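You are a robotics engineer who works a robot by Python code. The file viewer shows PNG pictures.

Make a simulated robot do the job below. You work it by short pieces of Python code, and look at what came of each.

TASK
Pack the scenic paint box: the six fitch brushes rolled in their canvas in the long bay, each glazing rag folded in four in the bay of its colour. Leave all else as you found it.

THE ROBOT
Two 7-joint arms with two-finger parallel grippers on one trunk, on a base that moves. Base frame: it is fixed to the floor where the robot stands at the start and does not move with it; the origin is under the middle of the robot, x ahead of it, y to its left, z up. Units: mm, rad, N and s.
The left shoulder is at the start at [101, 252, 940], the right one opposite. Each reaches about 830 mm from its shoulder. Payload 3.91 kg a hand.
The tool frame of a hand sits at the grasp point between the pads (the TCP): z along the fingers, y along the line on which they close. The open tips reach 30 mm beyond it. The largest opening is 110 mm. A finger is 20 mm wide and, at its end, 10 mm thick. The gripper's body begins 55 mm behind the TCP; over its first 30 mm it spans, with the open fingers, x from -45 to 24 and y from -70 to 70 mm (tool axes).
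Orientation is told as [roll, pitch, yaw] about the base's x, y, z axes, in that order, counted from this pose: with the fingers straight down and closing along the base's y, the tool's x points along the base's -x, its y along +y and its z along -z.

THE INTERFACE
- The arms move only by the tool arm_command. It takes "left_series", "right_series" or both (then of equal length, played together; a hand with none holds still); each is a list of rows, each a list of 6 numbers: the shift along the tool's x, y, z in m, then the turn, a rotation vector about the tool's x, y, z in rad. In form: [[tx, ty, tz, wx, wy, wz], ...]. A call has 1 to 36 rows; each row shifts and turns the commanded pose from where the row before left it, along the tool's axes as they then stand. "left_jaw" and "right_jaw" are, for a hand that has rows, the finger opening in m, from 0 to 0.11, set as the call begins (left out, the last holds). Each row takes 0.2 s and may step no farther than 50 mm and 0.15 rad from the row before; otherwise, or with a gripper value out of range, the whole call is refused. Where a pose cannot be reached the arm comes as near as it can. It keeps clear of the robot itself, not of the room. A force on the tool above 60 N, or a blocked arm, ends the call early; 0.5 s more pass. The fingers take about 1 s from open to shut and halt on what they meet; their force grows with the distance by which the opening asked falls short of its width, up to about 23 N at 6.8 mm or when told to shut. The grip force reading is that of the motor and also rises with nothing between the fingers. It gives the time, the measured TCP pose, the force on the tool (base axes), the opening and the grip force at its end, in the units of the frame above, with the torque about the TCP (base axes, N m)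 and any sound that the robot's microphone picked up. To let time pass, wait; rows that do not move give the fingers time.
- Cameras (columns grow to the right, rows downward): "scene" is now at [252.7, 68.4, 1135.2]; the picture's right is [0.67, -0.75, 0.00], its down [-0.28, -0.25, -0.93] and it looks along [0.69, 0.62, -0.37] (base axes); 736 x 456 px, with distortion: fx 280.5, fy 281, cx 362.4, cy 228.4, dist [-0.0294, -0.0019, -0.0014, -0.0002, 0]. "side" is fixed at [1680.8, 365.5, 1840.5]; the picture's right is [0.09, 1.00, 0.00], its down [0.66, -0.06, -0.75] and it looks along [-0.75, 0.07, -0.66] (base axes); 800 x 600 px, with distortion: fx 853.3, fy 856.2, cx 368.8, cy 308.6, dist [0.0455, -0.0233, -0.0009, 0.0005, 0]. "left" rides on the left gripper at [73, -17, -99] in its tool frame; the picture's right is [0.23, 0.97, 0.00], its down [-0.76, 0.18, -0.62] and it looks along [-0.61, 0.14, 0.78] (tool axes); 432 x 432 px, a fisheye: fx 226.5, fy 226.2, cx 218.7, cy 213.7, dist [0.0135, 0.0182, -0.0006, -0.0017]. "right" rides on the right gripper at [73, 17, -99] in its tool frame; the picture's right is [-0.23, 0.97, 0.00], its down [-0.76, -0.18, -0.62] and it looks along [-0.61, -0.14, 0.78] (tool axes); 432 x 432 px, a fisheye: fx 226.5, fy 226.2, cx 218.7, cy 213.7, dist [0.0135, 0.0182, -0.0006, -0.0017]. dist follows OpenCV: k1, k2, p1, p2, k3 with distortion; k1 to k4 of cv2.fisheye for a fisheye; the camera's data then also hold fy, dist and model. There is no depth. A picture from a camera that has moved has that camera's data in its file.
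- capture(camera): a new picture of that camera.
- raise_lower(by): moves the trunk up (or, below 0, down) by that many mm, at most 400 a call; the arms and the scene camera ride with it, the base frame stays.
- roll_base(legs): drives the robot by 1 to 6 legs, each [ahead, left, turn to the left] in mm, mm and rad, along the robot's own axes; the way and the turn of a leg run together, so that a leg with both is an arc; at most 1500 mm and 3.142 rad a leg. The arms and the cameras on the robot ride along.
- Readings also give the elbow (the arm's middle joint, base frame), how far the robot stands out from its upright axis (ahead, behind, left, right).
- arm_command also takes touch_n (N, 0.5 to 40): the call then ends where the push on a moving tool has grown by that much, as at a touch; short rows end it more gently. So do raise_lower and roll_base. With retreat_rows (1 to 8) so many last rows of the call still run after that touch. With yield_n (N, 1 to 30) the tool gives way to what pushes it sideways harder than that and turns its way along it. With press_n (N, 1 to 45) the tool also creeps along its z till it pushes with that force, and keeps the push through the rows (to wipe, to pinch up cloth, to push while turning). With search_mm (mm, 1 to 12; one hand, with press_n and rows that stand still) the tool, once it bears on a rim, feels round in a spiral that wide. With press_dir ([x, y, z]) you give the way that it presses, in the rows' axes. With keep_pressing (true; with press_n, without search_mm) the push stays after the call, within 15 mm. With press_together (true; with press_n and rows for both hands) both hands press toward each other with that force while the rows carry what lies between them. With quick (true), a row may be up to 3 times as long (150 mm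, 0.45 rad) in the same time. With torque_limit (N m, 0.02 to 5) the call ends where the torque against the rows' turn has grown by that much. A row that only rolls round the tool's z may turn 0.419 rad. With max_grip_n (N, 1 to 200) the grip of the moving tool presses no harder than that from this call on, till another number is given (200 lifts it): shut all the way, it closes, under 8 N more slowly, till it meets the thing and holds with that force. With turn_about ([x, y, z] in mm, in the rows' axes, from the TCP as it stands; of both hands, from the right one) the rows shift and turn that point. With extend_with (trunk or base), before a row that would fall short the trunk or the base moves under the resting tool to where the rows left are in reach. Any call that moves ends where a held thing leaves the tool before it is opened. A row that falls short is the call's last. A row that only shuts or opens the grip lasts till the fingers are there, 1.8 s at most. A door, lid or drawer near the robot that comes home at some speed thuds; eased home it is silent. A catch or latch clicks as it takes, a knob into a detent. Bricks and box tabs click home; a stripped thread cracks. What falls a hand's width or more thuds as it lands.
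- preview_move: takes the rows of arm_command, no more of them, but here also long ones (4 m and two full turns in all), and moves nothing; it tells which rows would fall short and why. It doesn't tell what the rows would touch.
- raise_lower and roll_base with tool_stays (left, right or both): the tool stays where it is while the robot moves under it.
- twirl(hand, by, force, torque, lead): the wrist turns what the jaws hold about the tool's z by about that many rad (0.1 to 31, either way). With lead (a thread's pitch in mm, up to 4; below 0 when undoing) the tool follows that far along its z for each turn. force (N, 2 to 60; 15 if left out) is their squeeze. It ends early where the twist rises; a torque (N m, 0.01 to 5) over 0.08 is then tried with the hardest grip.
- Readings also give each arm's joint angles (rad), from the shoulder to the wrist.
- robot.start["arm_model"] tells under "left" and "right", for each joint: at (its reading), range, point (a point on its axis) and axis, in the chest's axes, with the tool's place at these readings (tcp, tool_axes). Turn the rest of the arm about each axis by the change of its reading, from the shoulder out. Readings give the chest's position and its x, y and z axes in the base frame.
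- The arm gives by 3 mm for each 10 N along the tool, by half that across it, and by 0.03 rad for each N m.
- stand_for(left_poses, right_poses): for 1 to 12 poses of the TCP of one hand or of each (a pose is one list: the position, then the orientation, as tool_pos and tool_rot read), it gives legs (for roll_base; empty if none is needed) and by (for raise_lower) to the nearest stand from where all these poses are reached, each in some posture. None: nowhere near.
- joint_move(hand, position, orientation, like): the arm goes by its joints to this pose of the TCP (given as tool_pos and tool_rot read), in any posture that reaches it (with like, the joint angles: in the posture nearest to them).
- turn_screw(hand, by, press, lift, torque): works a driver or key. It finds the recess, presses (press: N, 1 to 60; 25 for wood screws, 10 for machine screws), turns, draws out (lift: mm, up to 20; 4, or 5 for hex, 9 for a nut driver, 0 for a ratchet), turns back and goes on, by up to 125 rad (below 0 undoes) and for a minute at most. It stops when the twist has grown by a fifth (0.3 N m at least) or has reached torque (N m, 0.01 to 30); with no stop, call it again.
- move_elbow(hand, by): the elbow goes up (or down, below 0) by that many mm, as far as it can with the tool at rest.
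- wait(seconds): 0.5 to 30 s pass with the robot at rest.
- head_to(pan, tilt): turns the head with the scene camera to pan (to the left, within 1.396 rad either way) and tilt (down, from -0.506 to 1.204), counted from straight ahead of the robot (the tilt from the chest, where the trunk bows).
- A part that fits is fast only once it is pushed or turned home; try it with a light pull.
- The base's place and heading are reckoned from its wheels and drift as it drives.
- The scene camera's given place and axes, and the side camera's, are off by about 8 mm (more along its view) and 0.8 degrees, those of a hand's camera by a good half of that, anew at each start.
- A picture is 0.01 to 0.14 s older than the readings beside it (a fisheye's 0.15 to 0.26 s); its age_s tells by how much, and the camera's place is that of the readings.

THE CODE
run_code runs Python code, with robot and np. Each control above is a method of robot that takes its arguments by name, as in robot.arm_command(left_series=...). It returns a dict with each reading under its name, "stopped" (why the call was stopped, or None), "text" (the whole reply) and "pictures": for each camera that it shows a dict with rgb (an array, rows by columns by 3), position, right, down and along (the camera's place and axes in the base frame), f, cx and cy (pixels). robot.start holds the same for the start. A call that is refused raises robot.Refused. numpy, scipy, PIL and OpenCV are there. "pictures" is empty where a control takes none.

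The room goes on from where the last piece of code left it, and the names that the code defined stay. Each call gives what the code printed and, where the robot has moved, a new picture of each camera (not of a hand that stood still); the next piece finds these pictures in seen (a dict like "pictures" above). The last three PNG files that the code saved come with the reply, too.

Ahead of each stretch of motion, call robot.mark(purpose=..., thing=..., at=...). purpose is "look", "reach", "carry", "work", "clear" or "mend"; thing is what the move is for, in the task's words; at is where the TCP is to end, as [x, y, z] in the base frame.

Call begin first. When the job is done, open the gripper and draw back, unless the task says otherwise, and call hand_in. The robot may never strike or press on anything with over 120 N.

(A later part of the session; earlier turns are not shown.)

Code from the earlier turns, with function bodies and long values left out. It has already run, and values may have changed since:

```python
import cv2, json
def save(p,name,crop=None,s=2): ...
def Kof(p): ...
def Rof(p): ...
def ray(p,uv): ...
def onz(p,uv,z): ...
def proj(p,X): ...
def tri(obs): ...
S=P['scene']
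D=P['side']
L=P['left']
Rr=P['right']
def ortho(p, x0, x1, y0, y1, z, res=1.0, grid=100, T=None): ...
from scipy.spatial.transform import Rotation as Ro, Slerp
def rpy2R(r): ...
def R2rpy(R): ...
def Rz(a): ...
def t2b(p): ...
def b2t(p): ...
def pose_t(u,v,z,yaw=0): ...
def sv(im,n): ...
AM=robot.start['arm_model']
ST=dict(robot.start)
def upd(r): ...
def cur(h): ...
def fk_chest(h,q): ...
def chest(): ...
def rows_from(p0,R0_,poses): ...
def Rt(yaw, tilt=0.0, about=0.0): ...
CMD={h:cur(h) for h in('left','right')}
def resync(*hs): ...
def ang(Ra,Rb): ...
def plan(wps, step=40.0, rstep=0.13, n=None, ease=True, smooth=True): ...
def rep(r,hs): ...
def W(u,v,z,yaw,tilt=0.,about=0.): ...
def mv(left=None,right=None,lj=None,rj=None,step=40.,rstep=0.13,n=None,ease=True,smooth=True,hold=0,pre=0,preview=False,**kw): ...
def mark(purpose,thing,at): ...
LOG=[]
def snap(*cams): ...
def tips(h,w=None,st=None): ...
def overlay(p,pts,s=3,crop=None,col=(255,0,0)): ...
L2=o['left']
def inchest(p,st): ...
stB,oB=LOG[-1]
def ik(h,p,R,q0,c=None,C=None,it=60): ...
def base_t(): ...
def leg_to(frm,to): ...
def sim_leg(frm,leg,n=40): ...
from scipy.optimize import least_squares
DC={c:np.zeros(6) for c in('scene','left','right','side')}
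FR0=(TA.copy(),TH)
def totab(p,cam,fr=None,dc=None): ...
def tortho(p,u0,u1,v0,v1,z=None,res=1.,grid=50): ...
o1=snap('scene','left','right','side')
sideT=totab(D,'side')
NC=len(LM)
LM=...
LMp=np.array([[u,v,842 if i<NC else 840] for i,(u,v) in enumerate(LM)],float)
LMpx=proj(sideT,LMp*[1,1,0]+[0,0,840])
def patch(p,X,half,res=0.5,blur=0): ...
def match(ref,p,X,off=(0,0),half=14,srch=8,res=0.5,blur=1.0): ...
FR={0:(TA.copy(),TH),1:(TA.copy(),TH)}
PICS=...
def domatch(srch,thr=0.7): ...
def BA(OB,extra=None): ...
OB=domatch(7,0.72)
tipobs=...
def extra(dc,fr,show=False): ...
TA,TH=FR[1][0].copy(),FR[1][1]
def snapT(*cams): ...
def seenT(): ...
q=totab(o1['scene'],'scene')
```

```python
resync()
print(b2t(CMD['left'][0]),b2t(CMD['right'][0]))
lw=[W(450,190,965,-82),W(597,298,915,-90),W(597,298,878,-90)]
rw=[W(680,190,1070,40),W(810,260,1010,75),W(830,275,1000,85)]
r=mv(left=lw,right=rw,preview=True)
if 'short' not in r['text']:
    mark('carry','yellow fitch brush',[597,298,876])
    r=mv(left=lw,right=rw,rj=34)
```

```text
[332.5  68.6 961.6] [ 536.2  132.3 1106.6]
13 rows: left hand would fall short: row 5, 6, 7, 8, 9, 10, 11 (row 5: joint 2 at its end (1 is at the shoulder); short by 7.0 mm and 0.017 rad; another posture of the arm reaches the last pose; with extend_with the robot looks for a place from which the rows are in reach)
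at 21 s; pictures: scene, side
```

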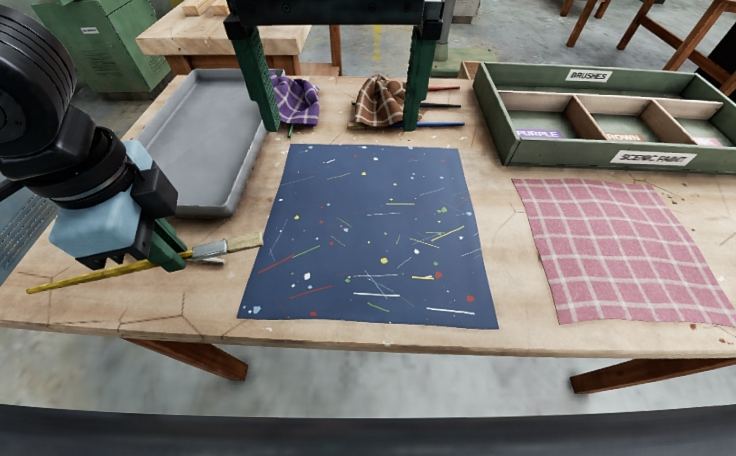

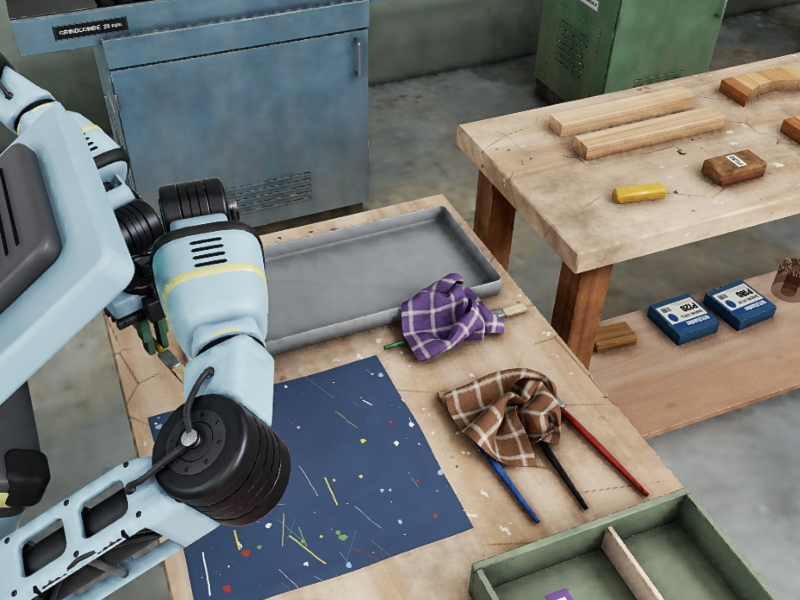

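```python
def chest_at(u,v,hd=90.,h=150):
    f=h/150.;x=86+(55.7-86)*f;z=953+(1096.1-953)*f;pit=np.radians(39+(30.8-39)*f)
    Rb=Rz(TH+np.radians(hd));return t2b([u,v,0])+Rb@[x,0,z],Rb@Ro.from_euler('y',pit).as_matrix()
rng=np.random.default_rng(0)
def sols(h,pose,cC=None,n=150):
    c,C=cC or chest();rg=np.array(AM[h]['range']);out=[]
    for _ in range(n):
        q,e,er,pts=ik(h,*pose,rng.uniform(rg[:,0],rg[:,1]),c,C)
        if e<1 and er<0.01: out.append((q,b2t(pts[3]),np.minimum(q-rg[:,0],rg[:,1]-q).min()))
    return out
def show(h,pose,cC=None,n=150):
    ss=sols(h,pose,cC,n);seenk=set()
    for q,e,m in sorted(ss,key=lambda s:-s[2]):
        k=(q[1]>1.57,q[5]>0,int(e[2]//60))
        if k in seenk: continue
        seenk.add(k);print('   ',np.array2string(q,precision=2),e,'%.2f'%m)
    if not ss: print('    none')
print('place yellow');show('left',W(597,298,900,-90))
cC=chest_at(566,-110)
for t in(-35,0,60):
    print('roll L',t);show('left',W(480,285,880,-90,t),cC)
print('roll R 0');show('right',W(650,285,880,90,0),cC)
print('roll R 60');show('right',W(650,285,880,90,60),cC)
```

```text
place yellow
    [ 2.1  -0.13 -1.54  0.85 -1.6   1.59  2.52] [ 365.2   94.2 1084.8] 0.27
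    [ 2.13 -0.13 -1.61  0.85  1.62 -1.56 -0.62] [ 365.3   94.1 1092.9] 0.27
    [ 2.06 -0.14 -1.45  0.85 -1.69  1.64  2.51] [ 366.1   93.8 1073.7] 0.27
    [ 2.05 -0.14 -1.43  0.85  1.42 -1.65 -0.63] [ 366.4   93.6 1071. ] 0.26
    [ 2.32 -0.18 -2.03  0.85  2.07 -1.36 -0.68] [ 377.8   86.8 1141.3] 0.22
    [ 2.39 -0.22 -2.2   0.85 -0.88  1.28  2.41] [ 388.8   80.6 1158.4] 0.18
    [ 1.85 -0.22 -0.95  0.85  0.91 -1.86 -0.72] [ 387.9   82.2 1019.6] 0.15
    [ 1.83 -0.23 -0.92  0.85 -2.28  1.88  2.41] [ 390.6   80.7 1016.3] 0.13
roll L -35
code13:27: RuntimeWarning: divide by zero encountered in scalar divide
  dq*=min(1,0.4/np.abs(dq).max())
    [ 2.3   0.39 -1.97  1.71  2.29 -1.46 -0.45] [ 212.4  277.2 1135.9] 0.55
    [ 2.37  0.36 -2.06  1.71  2.36 -1.41 -0.5 ] [ 220.4  276.3 1154.2] 0.51
    [ 1.97  0.45 -1.54  1.71  2.03 -1.73 -0.26] [ 196.2  272.7 1043.7] 0.27
    [ 2.56  0.23 -2.33  1.71  2.59 -1.26 -0.69] [ 258.2  268.2 1209.5] 0.24
    [ 2.15  0.44 -1.77  1.71 -0.98  1.58  2.79] [ 200.1  276.9 1093. ] 0.21
    [ 1.81  0.43 -1.33  1.71  1.92 -1.88 -0.2 ] [201.7 265.4 999.3] 0.13
    [ 1.94  0.45 -1.5   1.71 -1.13  1.76  2.89] [ 196.6  271.6 1035.7] 0.11
    [ 2.64  0.14 -2.46  1.71 -0.4   1.2   2.33] [ 285.6  260.6 1234.9] 0.11
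    [ 1.88  0.44 -1.43  1.71 -1.17  1.81  2.92] [ 198.2  269.1 1019.1] 0.09
roll L 0
    [ 2.58  0.39 -2.13  2.13  1.79 -1.05 -0.01] [ 210.8  252.2 1217.3] 0.38
    [ 1.97  0.53 -1.48  2.13  1.48 -1.65  0.03] [ 172.9  263.3 1047.2] 0.35
    [ 1.79  0.5  -1.29  2.13  1.4  -1.82  0.  ] [181.2 256.6 998. ] 0.18
    [ 2.87  0.15 -2.44  2.13  2.1  -0.69 -0.2 ] [ 282.9  219.  1298.1] 0.10
    [ 2.88  0.14 -2.45  2.13 -1.02  0.67  2.93] [ 286.7  217.2 1300.8] 0.07
    [ 1.65  0.45 -1.13  2.13  1.32 -1.97 -0.03] [194.9 247.6 957.9] 0.04
roll L 60
    none
roll R 0
    [ 2.07  0.52 -1.58  2.13  1.53 -1.56  0.04] [ 958.   266.1 1074.4] 0.38
    [ 2.52  0.42 -2.05  2.13  1.75 -1.12  0.01] [ 929.4  257.2 1198.1] 0.38
    [ 2.28  0.5  -1.81  2.13  1.62 -1.36  0.03] [ 951.6  265.5 1132.7] 0.38
    [ 2.69  0.31 -2.24  2.13  1.88 -0.92 -0.05] [ 898.3  243.5 1248.4] 0.28
    [ 1.81  0.49 -1.31  2.13  1.41 -1.81  0.01] [ 950.   258.4 1002.8] 0.20
    [ 2.86  0.15 -2.43  2.13 -1.05  0.69  2.95] [ 848.5  220.  1297.1] 0.05
    [ 1.65  0.44 -1.13  2.13  1.31 -1.97 -0.03] [935.1 248.4 957.8] 0.04
    [ 2.95  0.05 -2.53  2.13  2.28 -0.57 -0.33] [ 815.7  203.8 1317.3] 0.02
roll R 60
    none
at 21 s; pictures: none, as the robot has not moved
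```

```python
def jpath(h,q1,n=12):
    q0=np.array(ST[h+'_joint angles']);c,C=chest()
    for s in np.linspace(0,1,n):
        p,R,pts,_=fk_chest(h,q0+(q1-q0)*s);Rw=C@R
        print(b2t(C@p+c),'z-axis',np.array2string(Rw[:,2]@Rz(TH),precision=2),'x',np.array2string(Rw[:,0]@Rz(TH),precision=2),'elb',b2t(C@pts[3]+c))
for tgt,q0 in [(W(500,240,1000,-90),[2.3,0.2,-1.8,1.4,1.8,-1.5,-0.3]),(W(400,170,1000,-90),[2.5,0.5,-2.0,1.8,1.9,-1.2,-0.1])]:
    q,e,er,_=ik('left',*tgt,q0);print(np.array2string(q,precision=2),e,er);jpath('left',q)
```

```text
[ 2.41  0.26 -1.7   1.43  1.87 -1.57 -0.45] 0.1527609932768048 0.00032346270872413727
[331.7  69.4 961.8] z-axis [-0.  0. -1.] x [-0.95 -0.31  0.  ] elb [  95.7  -71.3 1291.7]
[253.3 101.2 995.6] z-axis [ 0.05  0.11 -0.99] x [-0.84 -0.53 -0.1 ] elb [  46.2 -138.  1277.4]
[ 186.1  110.7 1009.9] z-axis [ 0.14  0.2  -0.97] x [-0.7  -0.68 -0.24] elb [   7.6 -191.5 1236.8]
[ 142.7  113.8 1000.8] z-axis [ 0.26  0.25 -0.93] x [-0.56 -0.75 -0.36] elb [ -18.3 -221.5 1177.9]
[131.2 123.9 976. ] z-axis [ 0.4   0.27 -0.88] x [-0.46 -0.77 -0.45] elb [ -30.2 -222.5 1112.6]
[153.4 145.9 948.8] z-axis [ 0.54  0.24 -0.81] x [-0.42 -0.75 -0.5 ] elb [ -27.5 -194.5 1053.8]
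[204.6 175.4 931.5] z-axis [ 0.64  0.16 -0.75] x [-0.45 -0.71 -0.54] elb [ -10.5 -143.2 1013.2]
[274.7 203.1 929.2] z-axis [ 0.68  0.05 -0.73] x [-0.56 -0.62 -0.55] elb [ 19.9 -78.8 998.9]
[350.6 221.4 939.3] z-axis [ 0.63 -0.07 -0.77] x [-0.7  -0.48 -0.53] elb [  62.1  -13.8 1013.5]
[419.1 229.4 955.6] z-axis [ 0.5  -0.14 -0.86] x [-0.84 -0.31 -0.44] elb [ 114.    39.9 1054.3]
[470.4 233.  974.7] z-axis [ 0.28 -0.12 -0.95] x [-0.96 -0.13 -0.26] elb [ 173.    72.7 1113.8]
[499.9 239.9 999.9] z-axis [ 0.  0. -1.] x [-1. -0. -0.] elb [ 236.4   79.2 1181.6]
[ 2.65  0.58 -1.93  1.87  1.99 -1.41 -0.43] 0.0593290507273873 8.509480022800616e-05
[331.7  69.4 961.8] z-axis [-0.  0. -1.] x [-0.95 -0.31  0.  ] elb [  95.7  -71.3 1291.7]
[258.9  88.5 991.9] z-axis [ 0.03  0.09 -1.  ] x [-0.85 -0.51 -0.08] elb [  52.4 -139.1 1286. ]
[ 202.2   89.8 1006.1] z-axis [ 0.11  0.17 -0.98] x [-0.74 -0.65 -0.19] elb [  17.  -195.5 1254.9]
[ 169.4   87.2 1002.5] z-axis [ 0.23  0.22 -0.95] x [-0.63 -0.71 -0.32] elb [  -9.3 -230.6 1205.5]
[164.   91.  987.6] z-axis [ 0.37  0.24 -0.9 ] x [-0.55 -0.72 -0.42] elb [ -25.5 -239.  1148.5]
[185.  104.  971.6] z-axis [ 0.5   0.22 -0.84] x [-0.52 -0.69 -0.5 ] elb [ -31.  -220.  1096.1]
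[226.9 122.2 962.6] z-axis [ 0.6   0.16 -0.79] x [-0.56 -0.63 -0.55] elb [ -25.7 -178.5 1059.4]
[280.5 138.4 962.7] z-axis [ 0.63  0.06 -0.77] x [-0.64 -0.52 -0.57] elb [ -10.1 -123.4 1046.4]
[334.4 148.3 968.7] z-axis [ 0.59 -0.03 -0.81] x [-0.75 -0.38 -0.54] elb [  15.   -66.  1060.3]
[377.6 153.  976.2] z-axis [ 0.47 -0.09 -0.88] x [-0.87 -0.23 -0.44] elb [  48.4  -17.7 1099.5]
[401.1 158.2 984.5] z-axis [ 0.26 -0.08 -0.96] x [-0.96 -0.08 -0.25] elb [  88.6   12.2 1158. ]
[ 400.  170. 1000.] z-axis [ 0.  0. -1.] x [-1. -0. -0.] elb [ 134.    17.7 1226.9]
at 21 s; pictures: none, as the robot has not moved
```

```python
mark('carry','yellow fitch brush',[597,298,876])
r=mv(left=[W(370,130,1075,-80)],right=[W(830,275,1010,85)],rj=34)
tgt=W(500,230,1060,-90)
q,e,er,_=ik('left',*tgt,[2.3,0.3,-1.7,1.5,1.8,-1.55,-0.3]);print(np.array2string(q,precision=2),e,er);jpath('left',q)
```

```text
t=23.7 stopped=None
 left T[ 368.1  129.8 1074. ] err [-1.9 -0.2 -1. ] 0.008 F[-0.4  0.2 -0.4] w=11.3 g=22.8 q=[-0.21  2.48  1.12  1.94  2.19 -1.46 -0.33] elb=[ 111.3  -36.7 1279.6]
 right T[ 829.3  274.8 1010.6] err [-0.7 -0.2  0.6] 0.005 F[1.  0.2 0. ] w=33.6 g=0.1 q=[ 2.28  0.8  -1.48  1.51  1.68 -1.79 -0.71] elb=[1016.1   41.1 1129.6]
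  > left joints allow a turn about the tool's z of: [2.793, -3.316]
  > right joints allow a turn about the tool's z of: [3.665, -2.269]
[ 2.47  0.25 -1.59  1.39  1.9  -1.7  -0.45] 0.002985446588482125 1.2854021946589444e-05
[ 369.   131.7 1075.1] z-axis [ 0.  0. -1.] x [-0.98 -0.18 -0.  ] elb [ 112.4  -40.  1279.9]
[ 258.7  148.5 1112.8] z-axis [ 0.03  0.11 -0.99] x [-0.89 -0.45 -0.07] elb [  59.9 -111.5 1279.6]
[ 160.9  137.6 1126. ] z-axis [ 0.11  0.19 -0.98] x [-0.74 -0.64 -0.2 ] elb [  17.3 -173.9 1248.6]
[  91.5  120.5 1107.6] z-axis [ 0.23  0.24 -0.94] x [-0.58 -0.74 -0.34] elb [ -12.8 -214.3 1193.8]
[  61.4  116.9 1066.4] z-axis [ 0.39  0.27 -0.88] x [-0.46 -0.77 -0.44] elb [ -28.6 -224.1 1127.5]
[  74.2  135.3 1021.1] z-axis [ 0.54  0.25 -0.8 ] x [-0.4  -0.76 -0.51] elb [ -29.2 -201.3 1064.7]
[125.8 170.  990. ] z-axis [ 0.66  0.17 -0.73] x [-0.42 -0.72 -0.55] elb [ -14.3 -151.1 1019.7]
[205.3 206.6 982. ] z-axis [ 0.71  0.05 -0.7 ] x [-0.52 -0.63 -0.57] elb [  15.4  -84.7 1002.8]
[297.3 231.3 994. ] z-axis [ 0.67 -0.08 -0.73] x [-0.67 -0.49 -0.56] elb [  58.1  -16.4 1018.1]
[ 385.2  238.7 1015.5] z-axis [ 0.53 -0.16 -0.83] x [-0.83 -0.31 -0.47] elb [ 111.6   39.2 1062.6]
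[ 455.4  234.6 1037.5] z-axis [ 0.3  -0.14 -0.94] x [-0.95 -0.12 -0.28] elb [ 172.9   71.1 1127.4]
[ 500.  230. 1060.] z-axis [-0. -0. -1.] x [-1. -0. -0.] elb [ 238.8   73.3 1200.2]
at 24 s; pictures: scene, right, left, side
```

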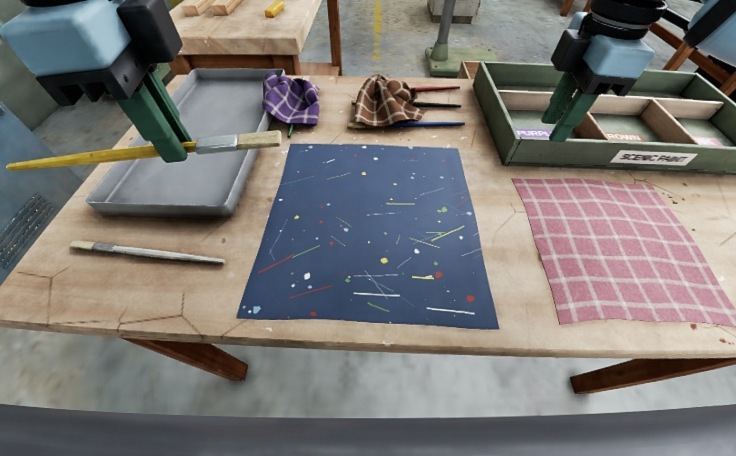

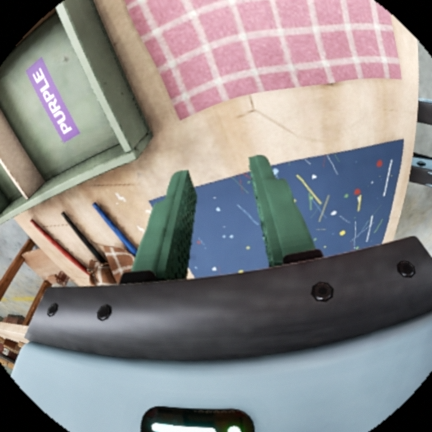

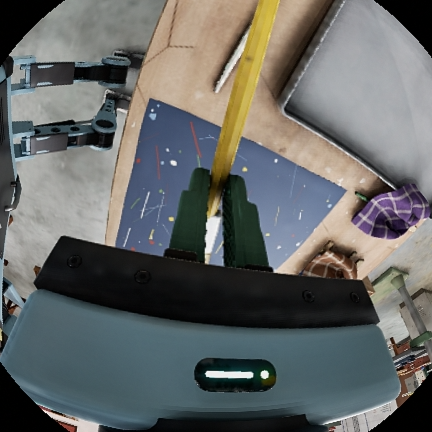

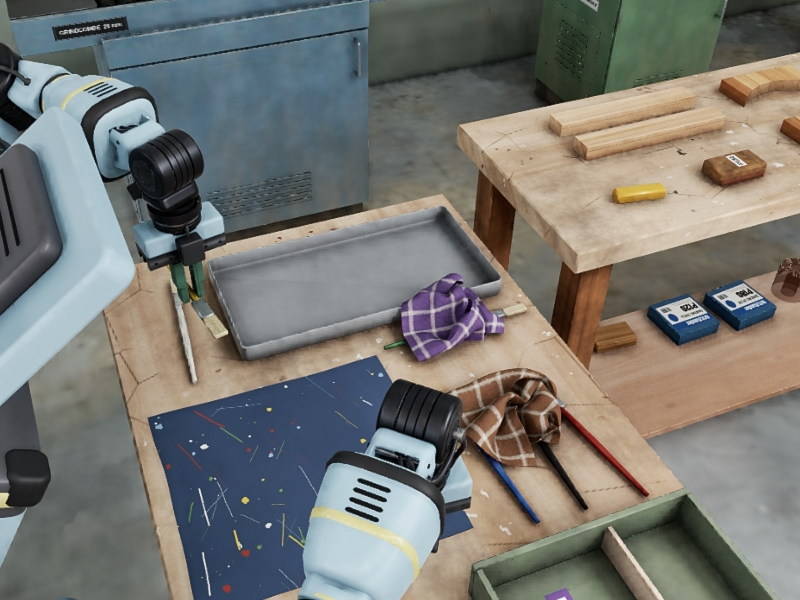

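```python
def jm(h,pose,like):
    r=upd(robot.joint_move(hand=h,position=[float(x) for x in pose[0]],orientation=[float(x) for x in R2rpy(pose[1])],like=[float(x) for x in like]))
    CMD[h]=pose;rep(r,[h]);return r
LOG.append((dict(ST),dict(seen),(TA.copy(),TH)))
tgt=W(500,230,1075,-90)
q,e,er,_=ik('left',*tgt,[2.45,0.3,-1.6,1.4,1.9,-1.7,-0.45])
try: r=jm('left',tgt,q)
except robot.Refused as e: print('refused',e)
```

```text
refused it found no way there; nothing moved
at 24 s; pictures: scene, side
```

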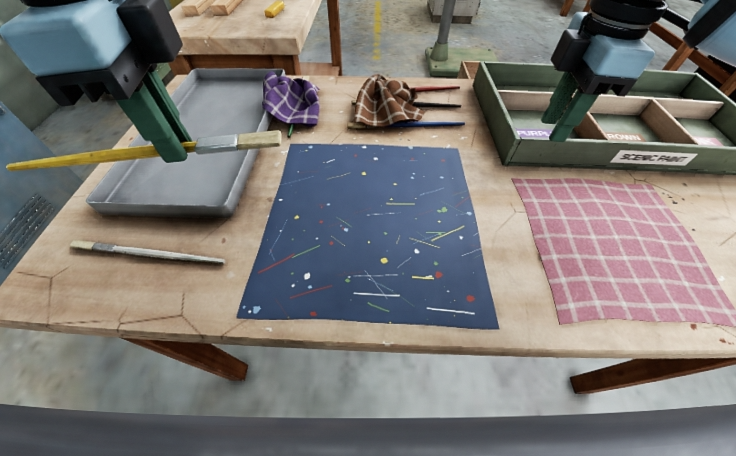

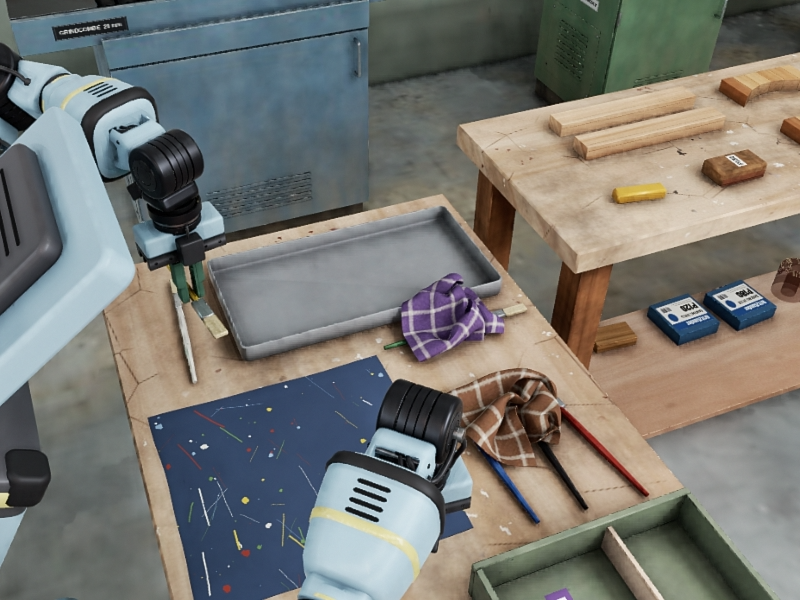

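```python
def jeval(h,q1,n=15,q0=None):
    q0=np.array(ST[h+'_joint angles']) if q0 is None else q0;c,C=chest();Ps=[];lo=1e9
    for s in np.linspace(0,1,n):
        p,R,pts,_=fk_chest(h,q0+(q1-q0)*s);p=C@p+c;Rw=C@R;Ps.append(p);lo=min(lo,(p+Rw@[170,0,30])[2],(p+Rw@[-106,0,30])[2])
    Ps=np.array(Ps);a,b=Ps[0],Ps[-1];t=np.clip((Ps-a)@(b-a)/((b-a)@(b-a)+1e-9),0,1)
    return np.linalg.norm(Ps-(a+t[:,None]*(b-a)),axis=1).max(),min(a[2],b[2])-Ps[:,2].min(),lo
res=[]
rg=np.array(AM['left']['range'])
for i in range(500):
    u,v,z=rng.uniform(100,450),rng.uniform(50,260),rng.uniform(930,1080);yw=rng.uniform(-100,-80)
    tgt=W(u,v,z,yw)
    q,e,er,pts=ik('left',*tgt,[rng.uniform(1.6,2.9),rng.uniform(.5,1.4),rng.uniform(-2.2,-1),1.8,1.9,-1.5,-0.4])
    if e<1 and q[1]<1.45 and np.minimum(q-rg[:,0],rg[:,1]-q).min()>0.08:
        d,s,lo=jeval('left',q);res.append((d,s,lo,u,v,z,yw,q))
res=[r_ for r_ in res if r_[1]<45 and r_[2]>885];res.sort(key=lambda r_:r_[0])
for r_ in res[:15]: print(np.array(r_[:7]),np.array2string(r_[7],precision=2))
```

```text
[ 114.9    6.   961.6  155.1   70.3 1020.3  -90.2] [ 2.39  1.4  -1.46  2.14  1.83 -1.87 -0.82]
[ 115.     4.6  959.9  121.8   80.3 1013.5  -81.2] [ 2.36  1.43 -1.46  2.06  1.78 -1.87 -0.79]
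[ 118.1    2.8  957.2  161.5   56.3 1008.2  -97.2] [ 2.34  1.43 -1.42  2.21  1.83 -1.85 -0.91]
[ 120.2    9.9  966.9  205.    54.9 1039.6  -82.6] [ 2.44  1.31 -1.42  2.23  1.93 -1.88 -0.49]
[ 121.     8.2  963.7  184.    77.5 1027.9  -96.4] [ 2.26  1.31 -1.3   2.15  1.85 -1.9  -0.83]
[ 123.2   11.3  953.1  138.   103.3 1022.   -99.9] [ 2.42  1.34 -1.52  2.    1.79 -1.86 -1.08]
[ 123.6   14.4  966.2  207.8   63.2 1049.3  -84.9] [ 2.52  1.27 -1.5   2.19  1.95 -1.87 -0.54]
[ 124.4   15.8  975.8  223.8   56.  1061.2  -92.1] [ 2.42  1.23 -1.34  2.21  1.99 -1.92 -0.58]
[ 124.5   13.6  935.3  107.3   86.4 1011.8  -93.7] [ 2.82  1.43 -1.97  2.02  1.79 -1.8  -1.08]
[ 126.1   19.8  959.2  142.6  117.5 1045.6  -94.8] [ 2.46  1.28 -1.51  1.93  1.81 -1.9  -0.99]
[ 129.3   25.7  952.1  155.3  115.  1050.7  -94.5] [ 2.62  1.26 -1.69  1.95  1.86 -1.86 -0.96]
[ 129.7    9.1  947.   201.2   52.6 1023.6  -87.3] [ 2.67  1.34 -1.73  2.25  1.92 -1.79 -0.61]
[ 129.8   11.7  960.2  197.4   85.7 1034.5  -92.4] [ 2.31  1.26 -1.33  2.13  1.86 -1.9  -0.72]
[ 130.8   17.5  956.3  213.7   67.3 1050.1  -98.4] [ 2.67  1.25 -1.67  2.18  1.97 -1.82 -0.78]
[ 131.2   21.4  966.4  229.6   54.7 1070.8  -84.5] [ 2.75  1.21 -1.68  2.2   2.05 -1.83 -0.48]
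at 24 s; pictures: none, as the robot has not moved
```

```python
c_=[r_ for r_ in res if r_[0]<175 and r_[1]<38];c_.sort(key=lambda r_:np.hypot(r_[3]-597,r_[4]-298))
for r_ in c_[:5]: print(np.array(r_[:7]),np.array2string(r_[7],precision=2))
for r_ in c_[:6]:
    try:
        r=jm('left',W(*r_[3:7]),r_[7]);break
    except robot.Refused as e: print('refused',e)
```

```text
[ 174.4   28.5  927.9  263.4  108.3 1057.5  -90.7] [ 2.85  1.02 -1.93  2.06  2.03 -1.65 -0.62]
[ 173.4   24.8  949.7  282.5   77.9 1070.3  -80.2] [ 2.8   1.03 -1.78  2.15  2.07 -1.7  -0.32]
[ 173.    11.5  942.5  284.8   64.7 1034.8  -81.9] [ 2.51  1.08 -1.53  2.25  1.97 -1.75 -0.25]
[ 169.8   22.6  928.   253.   105.2 1044.2  -90.8] [ 2.74  1.07 -1.83  2.09  1.97 -1.68 -0.62]
[ 170.8   27.2  910.7  235.4  128.9 1036.6  -96.9] [ 2.82  1.05 -1.99  2.01  1.96 -1.62 -0.83]
refused it found no way there; nothing moved
refused it found no way there; nothing moved
refused it found no way there; nothing moved
refused it found no way there; nothing moved
refused it found no way there; nothing moved
refused it found no way there; nothing moved
at 24 s; pictures: scene, side
```

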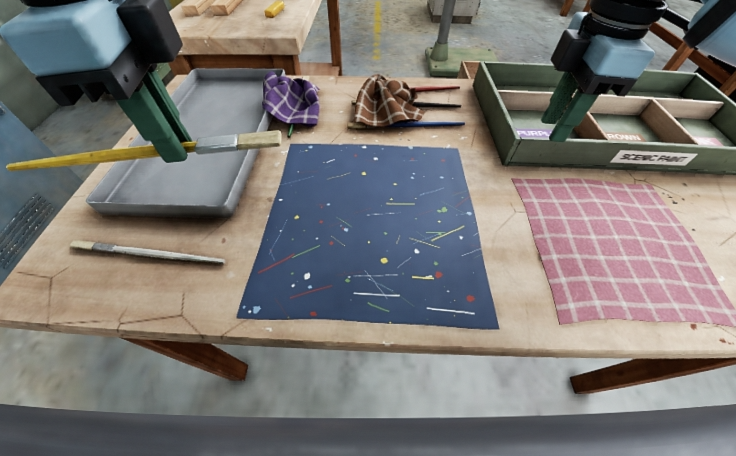

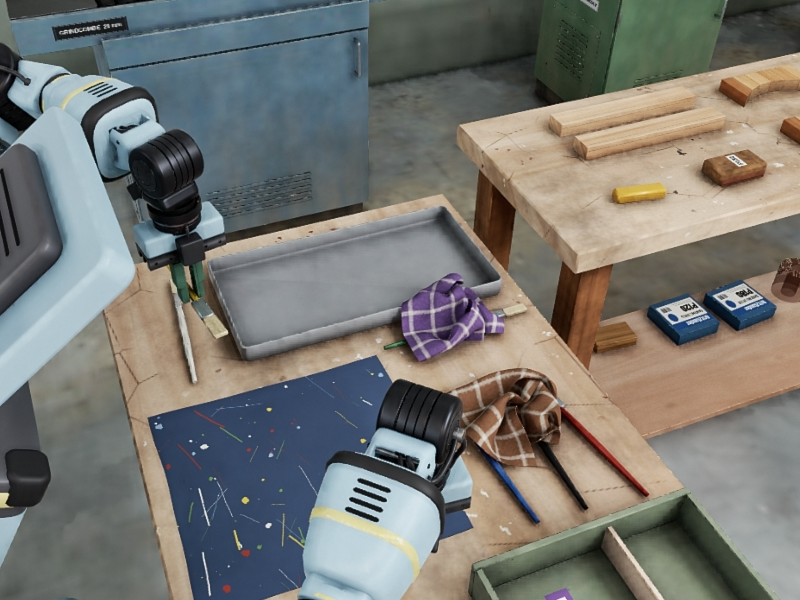

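```python
for r_ in [res[i] for i in (4,3,0,1,9,12)]:
    try:
        r=jm('left',W(*r_[3:7]),r_[7]);break
    except robot.Refused as e: print('refused',e)
```

```text
refused it found no way there; nothing moved
refused it found no way there; nothing moved
t=29.8 stopped=None
 left T[ 156.2   70.5 1021.4] err [1.1 0.2 1.1] 0.003 F[-0.6  0.6  0.5] w=11.3 g=23.8 q=[ 1.89  1.35 -0.91  2.14  1.78 -1.97 -0.8 ] elb=[ -20.6 -150.2 1084.7]
at 30 s; pictures: scene, left, side
```

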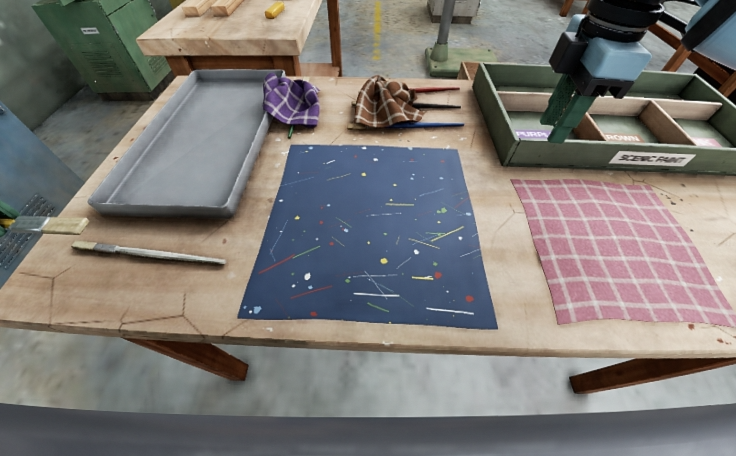

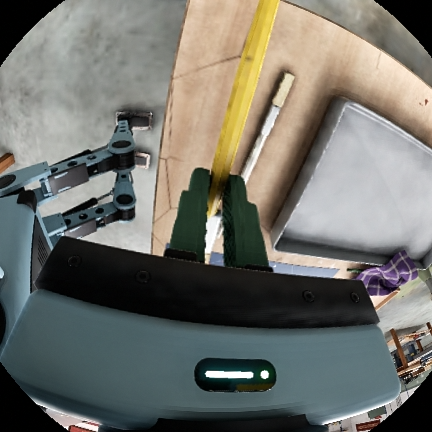

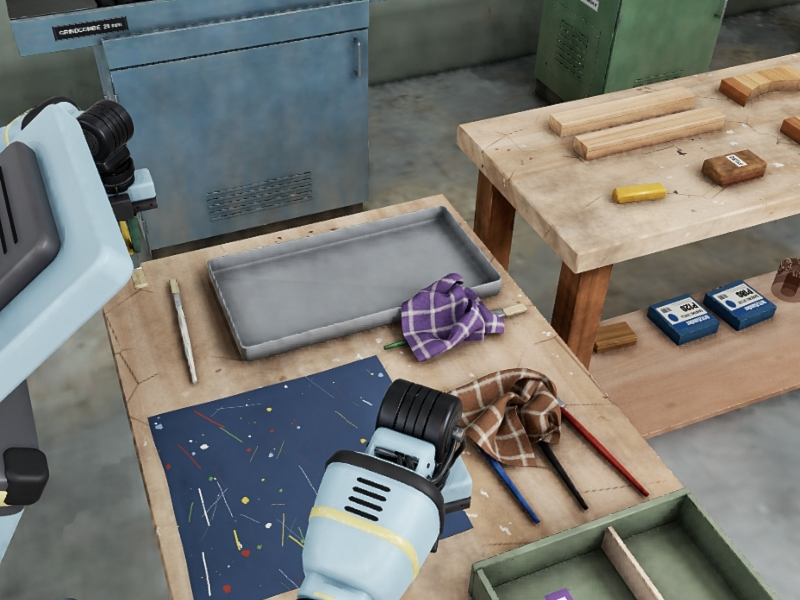

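```python
refS=totab(o1['scene'],'scene',FR[1]);refD=totab(D,'side')
REF=[(refD,LMp[i].copy(),i<NC) for i in range(len(LM))]+[(refS,np.array([u,v,840.]),False) for u,v in [(824,236),(1092,325),(1140,276),(1194,318),(1025,33),(1057,14),(1137,204),(1123,109),(432,16),(590,8)]]
USECANVAS=True
def locate(p=None,cam='scene',srch=12,apply=True,thr=0.7,verbose=True):
    global TA,TH
    if p is None: p=robot.capture(camera=cam)['pictures'][cam]
    q=totab(p,cam);A=[];B=[]
    for ref,X,cv in REF:
        if cv and not USECANVAS: continue
        uv=proj(q,X)
        if not(8<uv[0]<p['rgb'].shape[1]-8 and 8<uv[1]<p['rgb'].shape[0]-8): continue
        mx,X2=match(ref,q,X,srch=srch,half=16)
        if mx>thr: A.append(X[:2]);B.append(X2[:2])
    A=np.array(A);B=np.array(B)
    if len(A)<3: print('too few',len(A));return
    best=None
    for _ in range(200):
        i,j=rng.choice(len(A),2,replace=False)
        if np.linalg.norm(A[i]-A[j])<60: continue
        a=np.angle(complex(*(B[j]-B[i]))/complex(*(A[j]-A[i])));R2=Rz(a)[:2,:2];t=B[i]-R2@A[i]
        inl=np.linalg.norm(A@R2.T+t-B,axis=1)<2.5
        if best is None or inl.sum()>best.sum(): best=inl
    A=A[best];B=B[best];ma,mb=A.mean(0),B.mean(0)
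    H=(A-ma).T@(B-mb);a=np.arctan2(H[0,1]-H[1,0],H[0,0]+H[1,1]);R2=Rz(a)[:2,:2];t=mb-R2@ma
    if verbose: print('locate',cam,'n',len(A),'of',len(best),'shift',mb-ma,'at',ma,'turn %.2f'%np.degrees(a),'rms %.2f'%np.sqrt(((A@R2.T+t-B)**2).mean()))
    if apply and len(A)>=4:
        TA=TA+Rz(TH)@np.r_[t,0];TH=TH+a
        if verbose: print(' base',base_t()*[1,1,57.3])
oc=snap('scene','left','right')
for c_ in oc: locate(oc[c_],c_,apply=False)
print(ST['robot x, y, heading'],ST['chest position'])
lw=[W(400,190,985,-90),W(597,298,920,-90),W(597,298,879,-90)]
r=mv(left=lw,preview=True)
if 'short' not in r['text']:
    mark('carry','yellow fitch brush',[597,298,876])
    r=mv(left=lw)
    oc=snap('scene','left','right')
    for c_ in oc: locate(oc[c_],c_,apply=False)
```

```text
locate scene n 56 of 56 shift [ 0. -0.] at [608.7 247.9] turn -0.01 rms 0.50
too few 1
locate right n 13 of 14 shift [2.9 1.1] at [674.5 216.7] turn 0.01 rms 0.68
[1017.6, -156.0, 1.911] [999.4, -103.8, 1097.9]
16 rows: every row is in reach
t=33.4 stopped=None
 left T[595.9 299.2 877.7] err [-1.1  1.2 -1.3] 0.002 F[-0.2 -0.8  0.3] w=11.3 g=22.7 q=[ 2.05 -0.14 -1.53  0.83  1.5  -1.57 -0.64] elb=[ 366.4   91.1 1069.4]
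  > left joints allow a turn about the tool's z of: [2.269, -3.665]
locate scene n 41 of 41 shift [-0.  -0.1] at [643.6 203.7] turn -0.02 rms 0.28
locate left n 9 of 14 shift [1.7 0.3] at [584.2 383. ] turn -0.16 rms 0.89
locate right n 10 of 11 shift [2.8 1. ] at [681.1 189.4] turn 0.04 rms 0.62
at 33 s; pictures: scene, left, side
```

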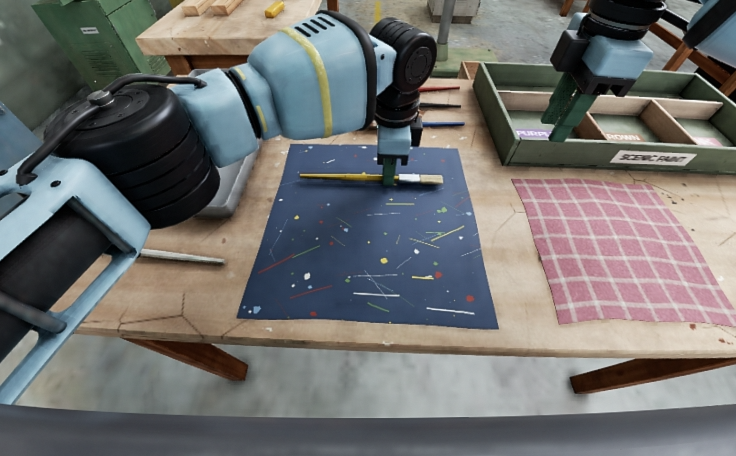

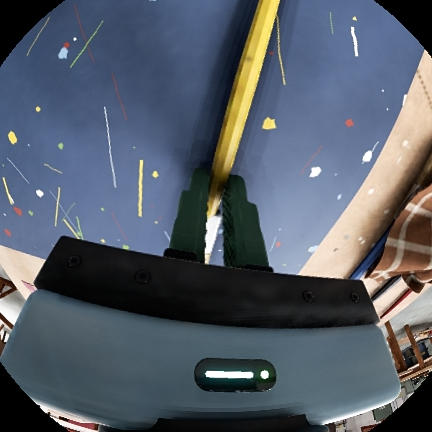

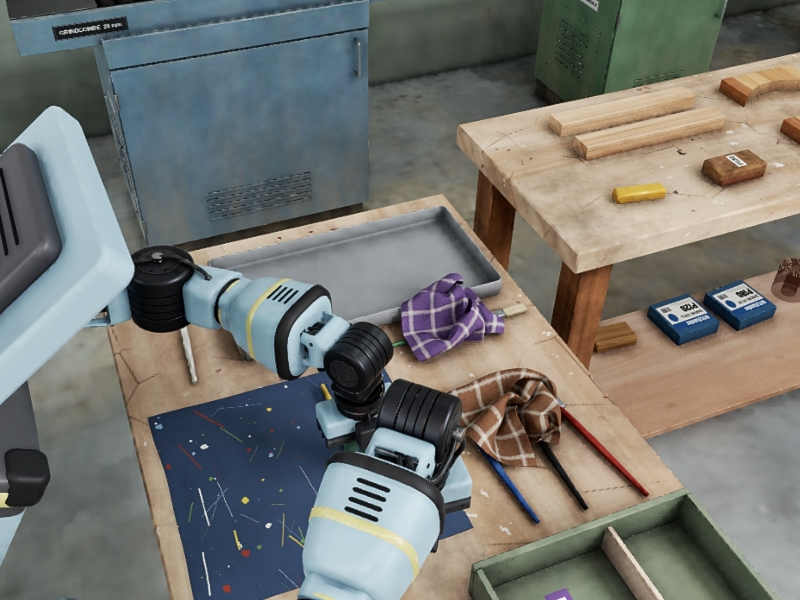

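```python
PICS+=[(oc['scene'],'scene',1),(oc['left'],'left',1),(oc['right'],'right',1)]
r=mv(left=[W(597,298,869,-90)],step=2.5,ease=False,touch_n=1.5)
zc=b2t(cur('left')[0])[2]
mark('clear','yellow fitch brush',[597,298,930])
r=mv(left=[W(597,298,zc+1,-90)],lj=32,hold=1)
mark('reach','white fitch brush',[172,127,872])
lw=[W(595,297,915,-90),W(400,190,950,-92),W(172,127,935,-94.5),W(172,127,905,-94.5)]
r=mv(left=lw)
o=snapT('left','scene')
sv(tortho(o['left'],0,400,30,230,846,res=0.4),'a.png')
```

```text
t=34.7 stopped=stopped in row 4 (left hand): the force on the tool changed by as much as was asked; the commanded pose now lies on the row's line, as far along as the tool got
 left T[598.2 298.6 872.4] err [1.2 0.6 3.4] 0.005 F[0.4 0.7 1.8] w=11.3 g=23.2 q=[ 2.05 -0.14 -1.53  0.82  1.49 -1.57 -0.64] elb=[ 368.3   92.  1069.5]
  > left joints allow a turn about the tool's z of: [2.269, -3.665]
  > stopped in row 4 (left hand): the force on the tool changed by as much as was asked; the commanded pose now lies on the row's line, as far along as the tool got
  resync left
t=35.3 stopped=None
 left T[595.7 298.2 873.1] err [-1.3  0.2 -0.3] 0.004 F[ 0.1 -0.6 -0.6] w=32.3 g=0.1 q=[ 2.05 -0.14 -1.53  0.83  1.49 -1.57 -0.64] elb=[ 364.2   96.1 1068.9]
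  > left joints allow a turn about the tool's z of: [2.269, -3.665]
t=39.0 stopped=None
 left T[171.4 125.5 902.5] err [-0.6 -1.5 -2.5] 0.003 F[-0.6 -0.3 -0.3] w=32.3 g=0.1 q=[ 1.96  1.28 -1.38  2.05  1.55 -1.63 -0.92] elb=[  -9.9 -122.1 1074.8]
  > left joints allow a turn about the tool's z of: [2.094, -3.84]
at 39 s; pictures: scene, left, side, a.png
```

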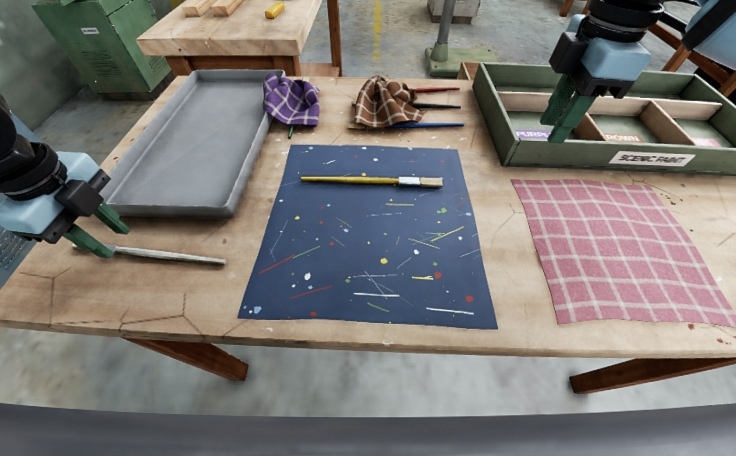

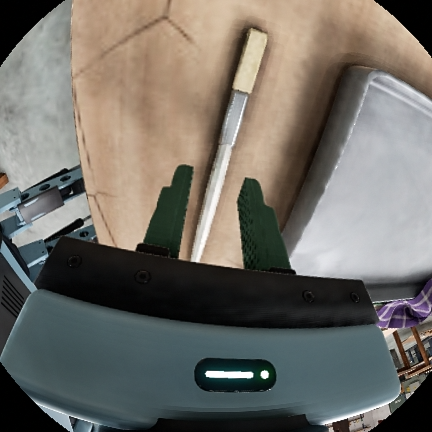

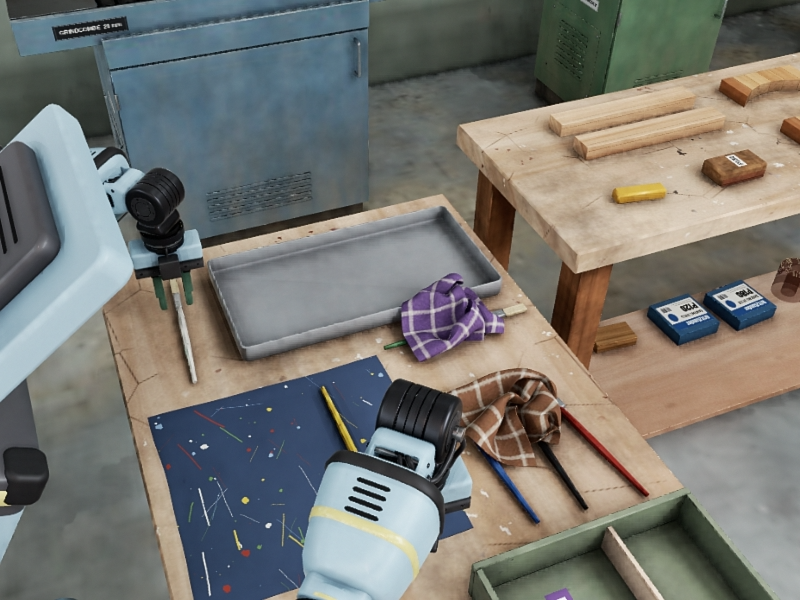

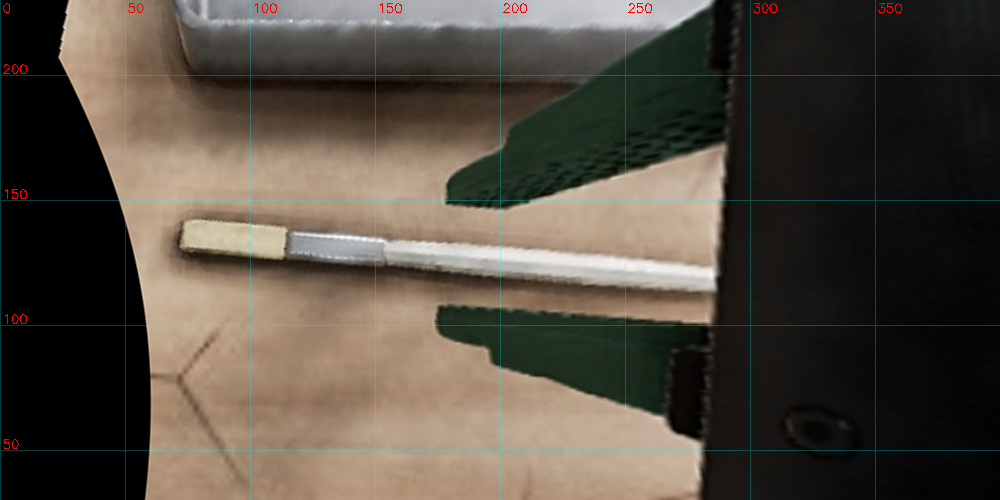

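```python
r=mv(left=[W(176,127.5,873.5,-94.3)],step=20)
r=mv(left=[],lj=0,hold=3)
if ST['left_grip_width']>4:
    mark('carry','white fitch brush',[597,272,874])
    lw=[W(185,125,935,-90),W(380,185,975,0.01),W(585,265,930,86),W(597,272,900,90),W(597,272,875.5,90)]
    r=mv(left=lw,preview=True,rstep=0.145)
    if 'short' not in r['text']:
        r=mv(left=lw,rstep=0.145)
```

```text
t=39.8 stopped=None
 left T[174.9 127.  871.9] err [-1.1 -0.5 -1.6] 0.004 F[0.8 0.2 0.7] w=32.3 g=0.0 q=[ 1.9   1.26 -1.41  2.05  1.5  -1.57 -0.91] elb=[  -9.5 -119.6 1065.8]
  > left joints allow a turn about the tool's z of: [2.094, -3.84]
t=41.0 stopped=None
 left T[174.9 127.  871.9] err [-1.1 -0.5 -1.6] 0.004 F[-0.4  0.8 -0.7] w=11.5 g=23.4 q=[ 1.9   1.26 -1.41  2.05  1.5  -1.57 -0.91] elb=[  -9.5 -119.6 1065.8]
  > left joints allow a turn about the tool's z of: [2.094, -3.84]
26 rows: every row is in reach
t=46.7 stopped=None
 left T[595.3 272.9 874. ] err [-1.7  0.9 -1.5] 0.008 F[0.2 0.3 0. ] w=11.5 g=22.7 q=[ 2.07 -0.06 -1.58  1.04  1.54 -1.53  2.63] elb=[ 341.7   97.9 1073.3]
  > left joints allow a turn about the tool's z of: [5.585, -0.349]
at 47 s; pictures: scene, left, side
```

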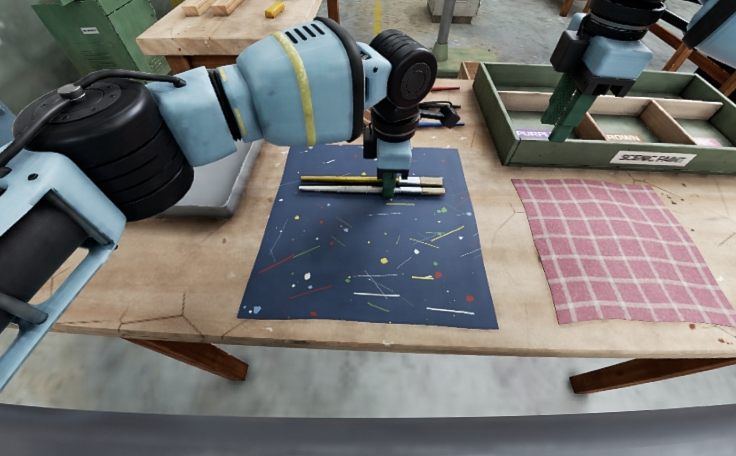

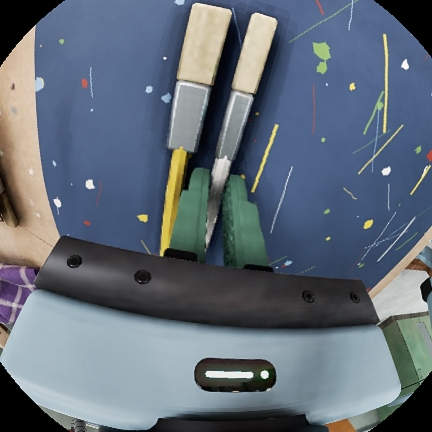

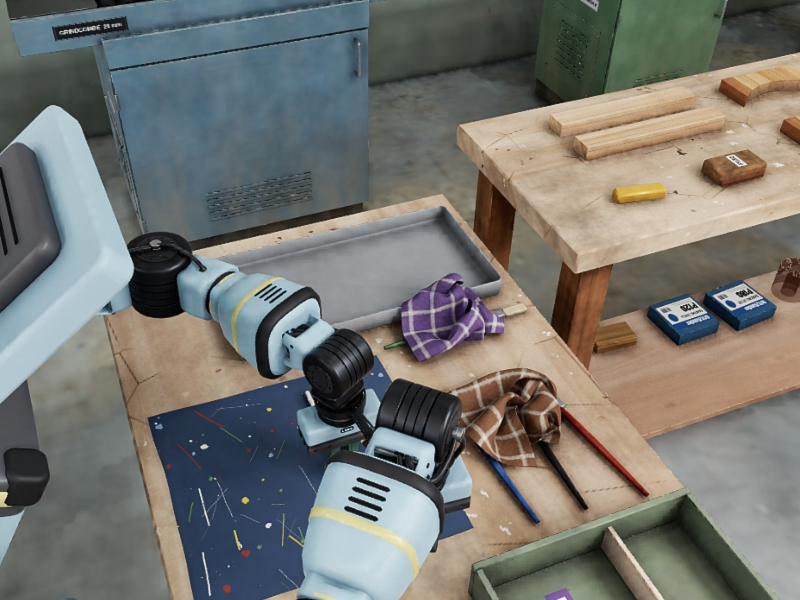

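```python
mark('clear','white fitch brush',[595,272,915])
r=mv(left=[],lj=18,hold=2)
mark('reach','green fitch brush',[376,440,872])
r=mv(left=[W(596,272,912,90),W(490,255,950,45),W(370,225,965,2)],right=[W(825,277,1005,85),W(780,280,985,89),W(735,285,965,92)])
b=base_t();leg=leg_to(b,[560,-118,np.pi/2]);print(b,leg)
r=upd(robot.roll_base(legs=[leg]));resync();rep(r,['left','right'])
locate(srch=25);locate(srch=6)
o=snapT('scene','left','right','side')
```

```text
t=47.4 stopped=None
 left T[595.3 272.5 874.8] err [-1.7  0.5 -0.7] 0.009 F[-0.2  0.5  0.6] w=18.1 g=0.1 q=[ 2.07 -0.06 -1.58  1.04  1.54 -1.54  2.63] elb=[ 342.3   99.  1073. ]
  > left joints allow a turn about the tool's z of: [5.585, -0.349]
t=50.6 stopped=None
 left T[367.3 223.3 964.4] err [-2.7 -1.7 -0.6] 0.008 F[-0.6  0.3  0.1] w=18.1 g=0.0 q=[ 2.17  0.63 -1.45  1.7   1.64 -1.72  1.08] elb=[ 120.6   44.1 1103.8]
 right T[734.1 285.1 966.2] err [-0.9  0.1  1.2] 0.012 F[-0.9 -0.2 -0.5] w=33.6 g=0.1 q=[ 2.21  0.59 -1.51  1.48  1.64 -1.71 -0.67] elb=[ 959.    80.  1114.3]
  > left joints allow a turn about the tool's z of: [4.014, -1.92]
  > right joints allow a turn about the tool's z of: [3.665, -2.269]
[ 556.6 -299.4    1.6] [181.28935649152493, -6.9995147714624055, -0.03943784695265573]
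t=52.5 stopped=None
 left T[392.6 409.4 963.3] err [0. 0. 0.] 0.000 F[-0.3  0.1  0.4] w=18.1 g=0.1 q=[ 2.17  0.63 -1.45  1.7   1.64 -1.72  1.08] elb=[ 136.3  237.9 1102.8]
 right T[759.9 456.9 965.2] err [0. 0. 0.] 0.000 F[0.6 0.7 0.6] w=33.6 g=0.0 q=[ 2.21  0.59 -1.51  1.48  1.64 -1.7  -0.67] elb=[ 977.5  244.  1114.7]
locate scene n 34 of 36 shift [-0.3  0.3] at [590.5 304.4] turn -0.05 rms 0.30
 base [ 562.1 -125.    89.5]
locate scene n 36 of 36 shift [ 0. -0.] at [588.  309.3] turn 0.00 rms 0.31
 base [ 562.  -125.    89.5]
at 52 s; pictures: scene, right, left, side
```

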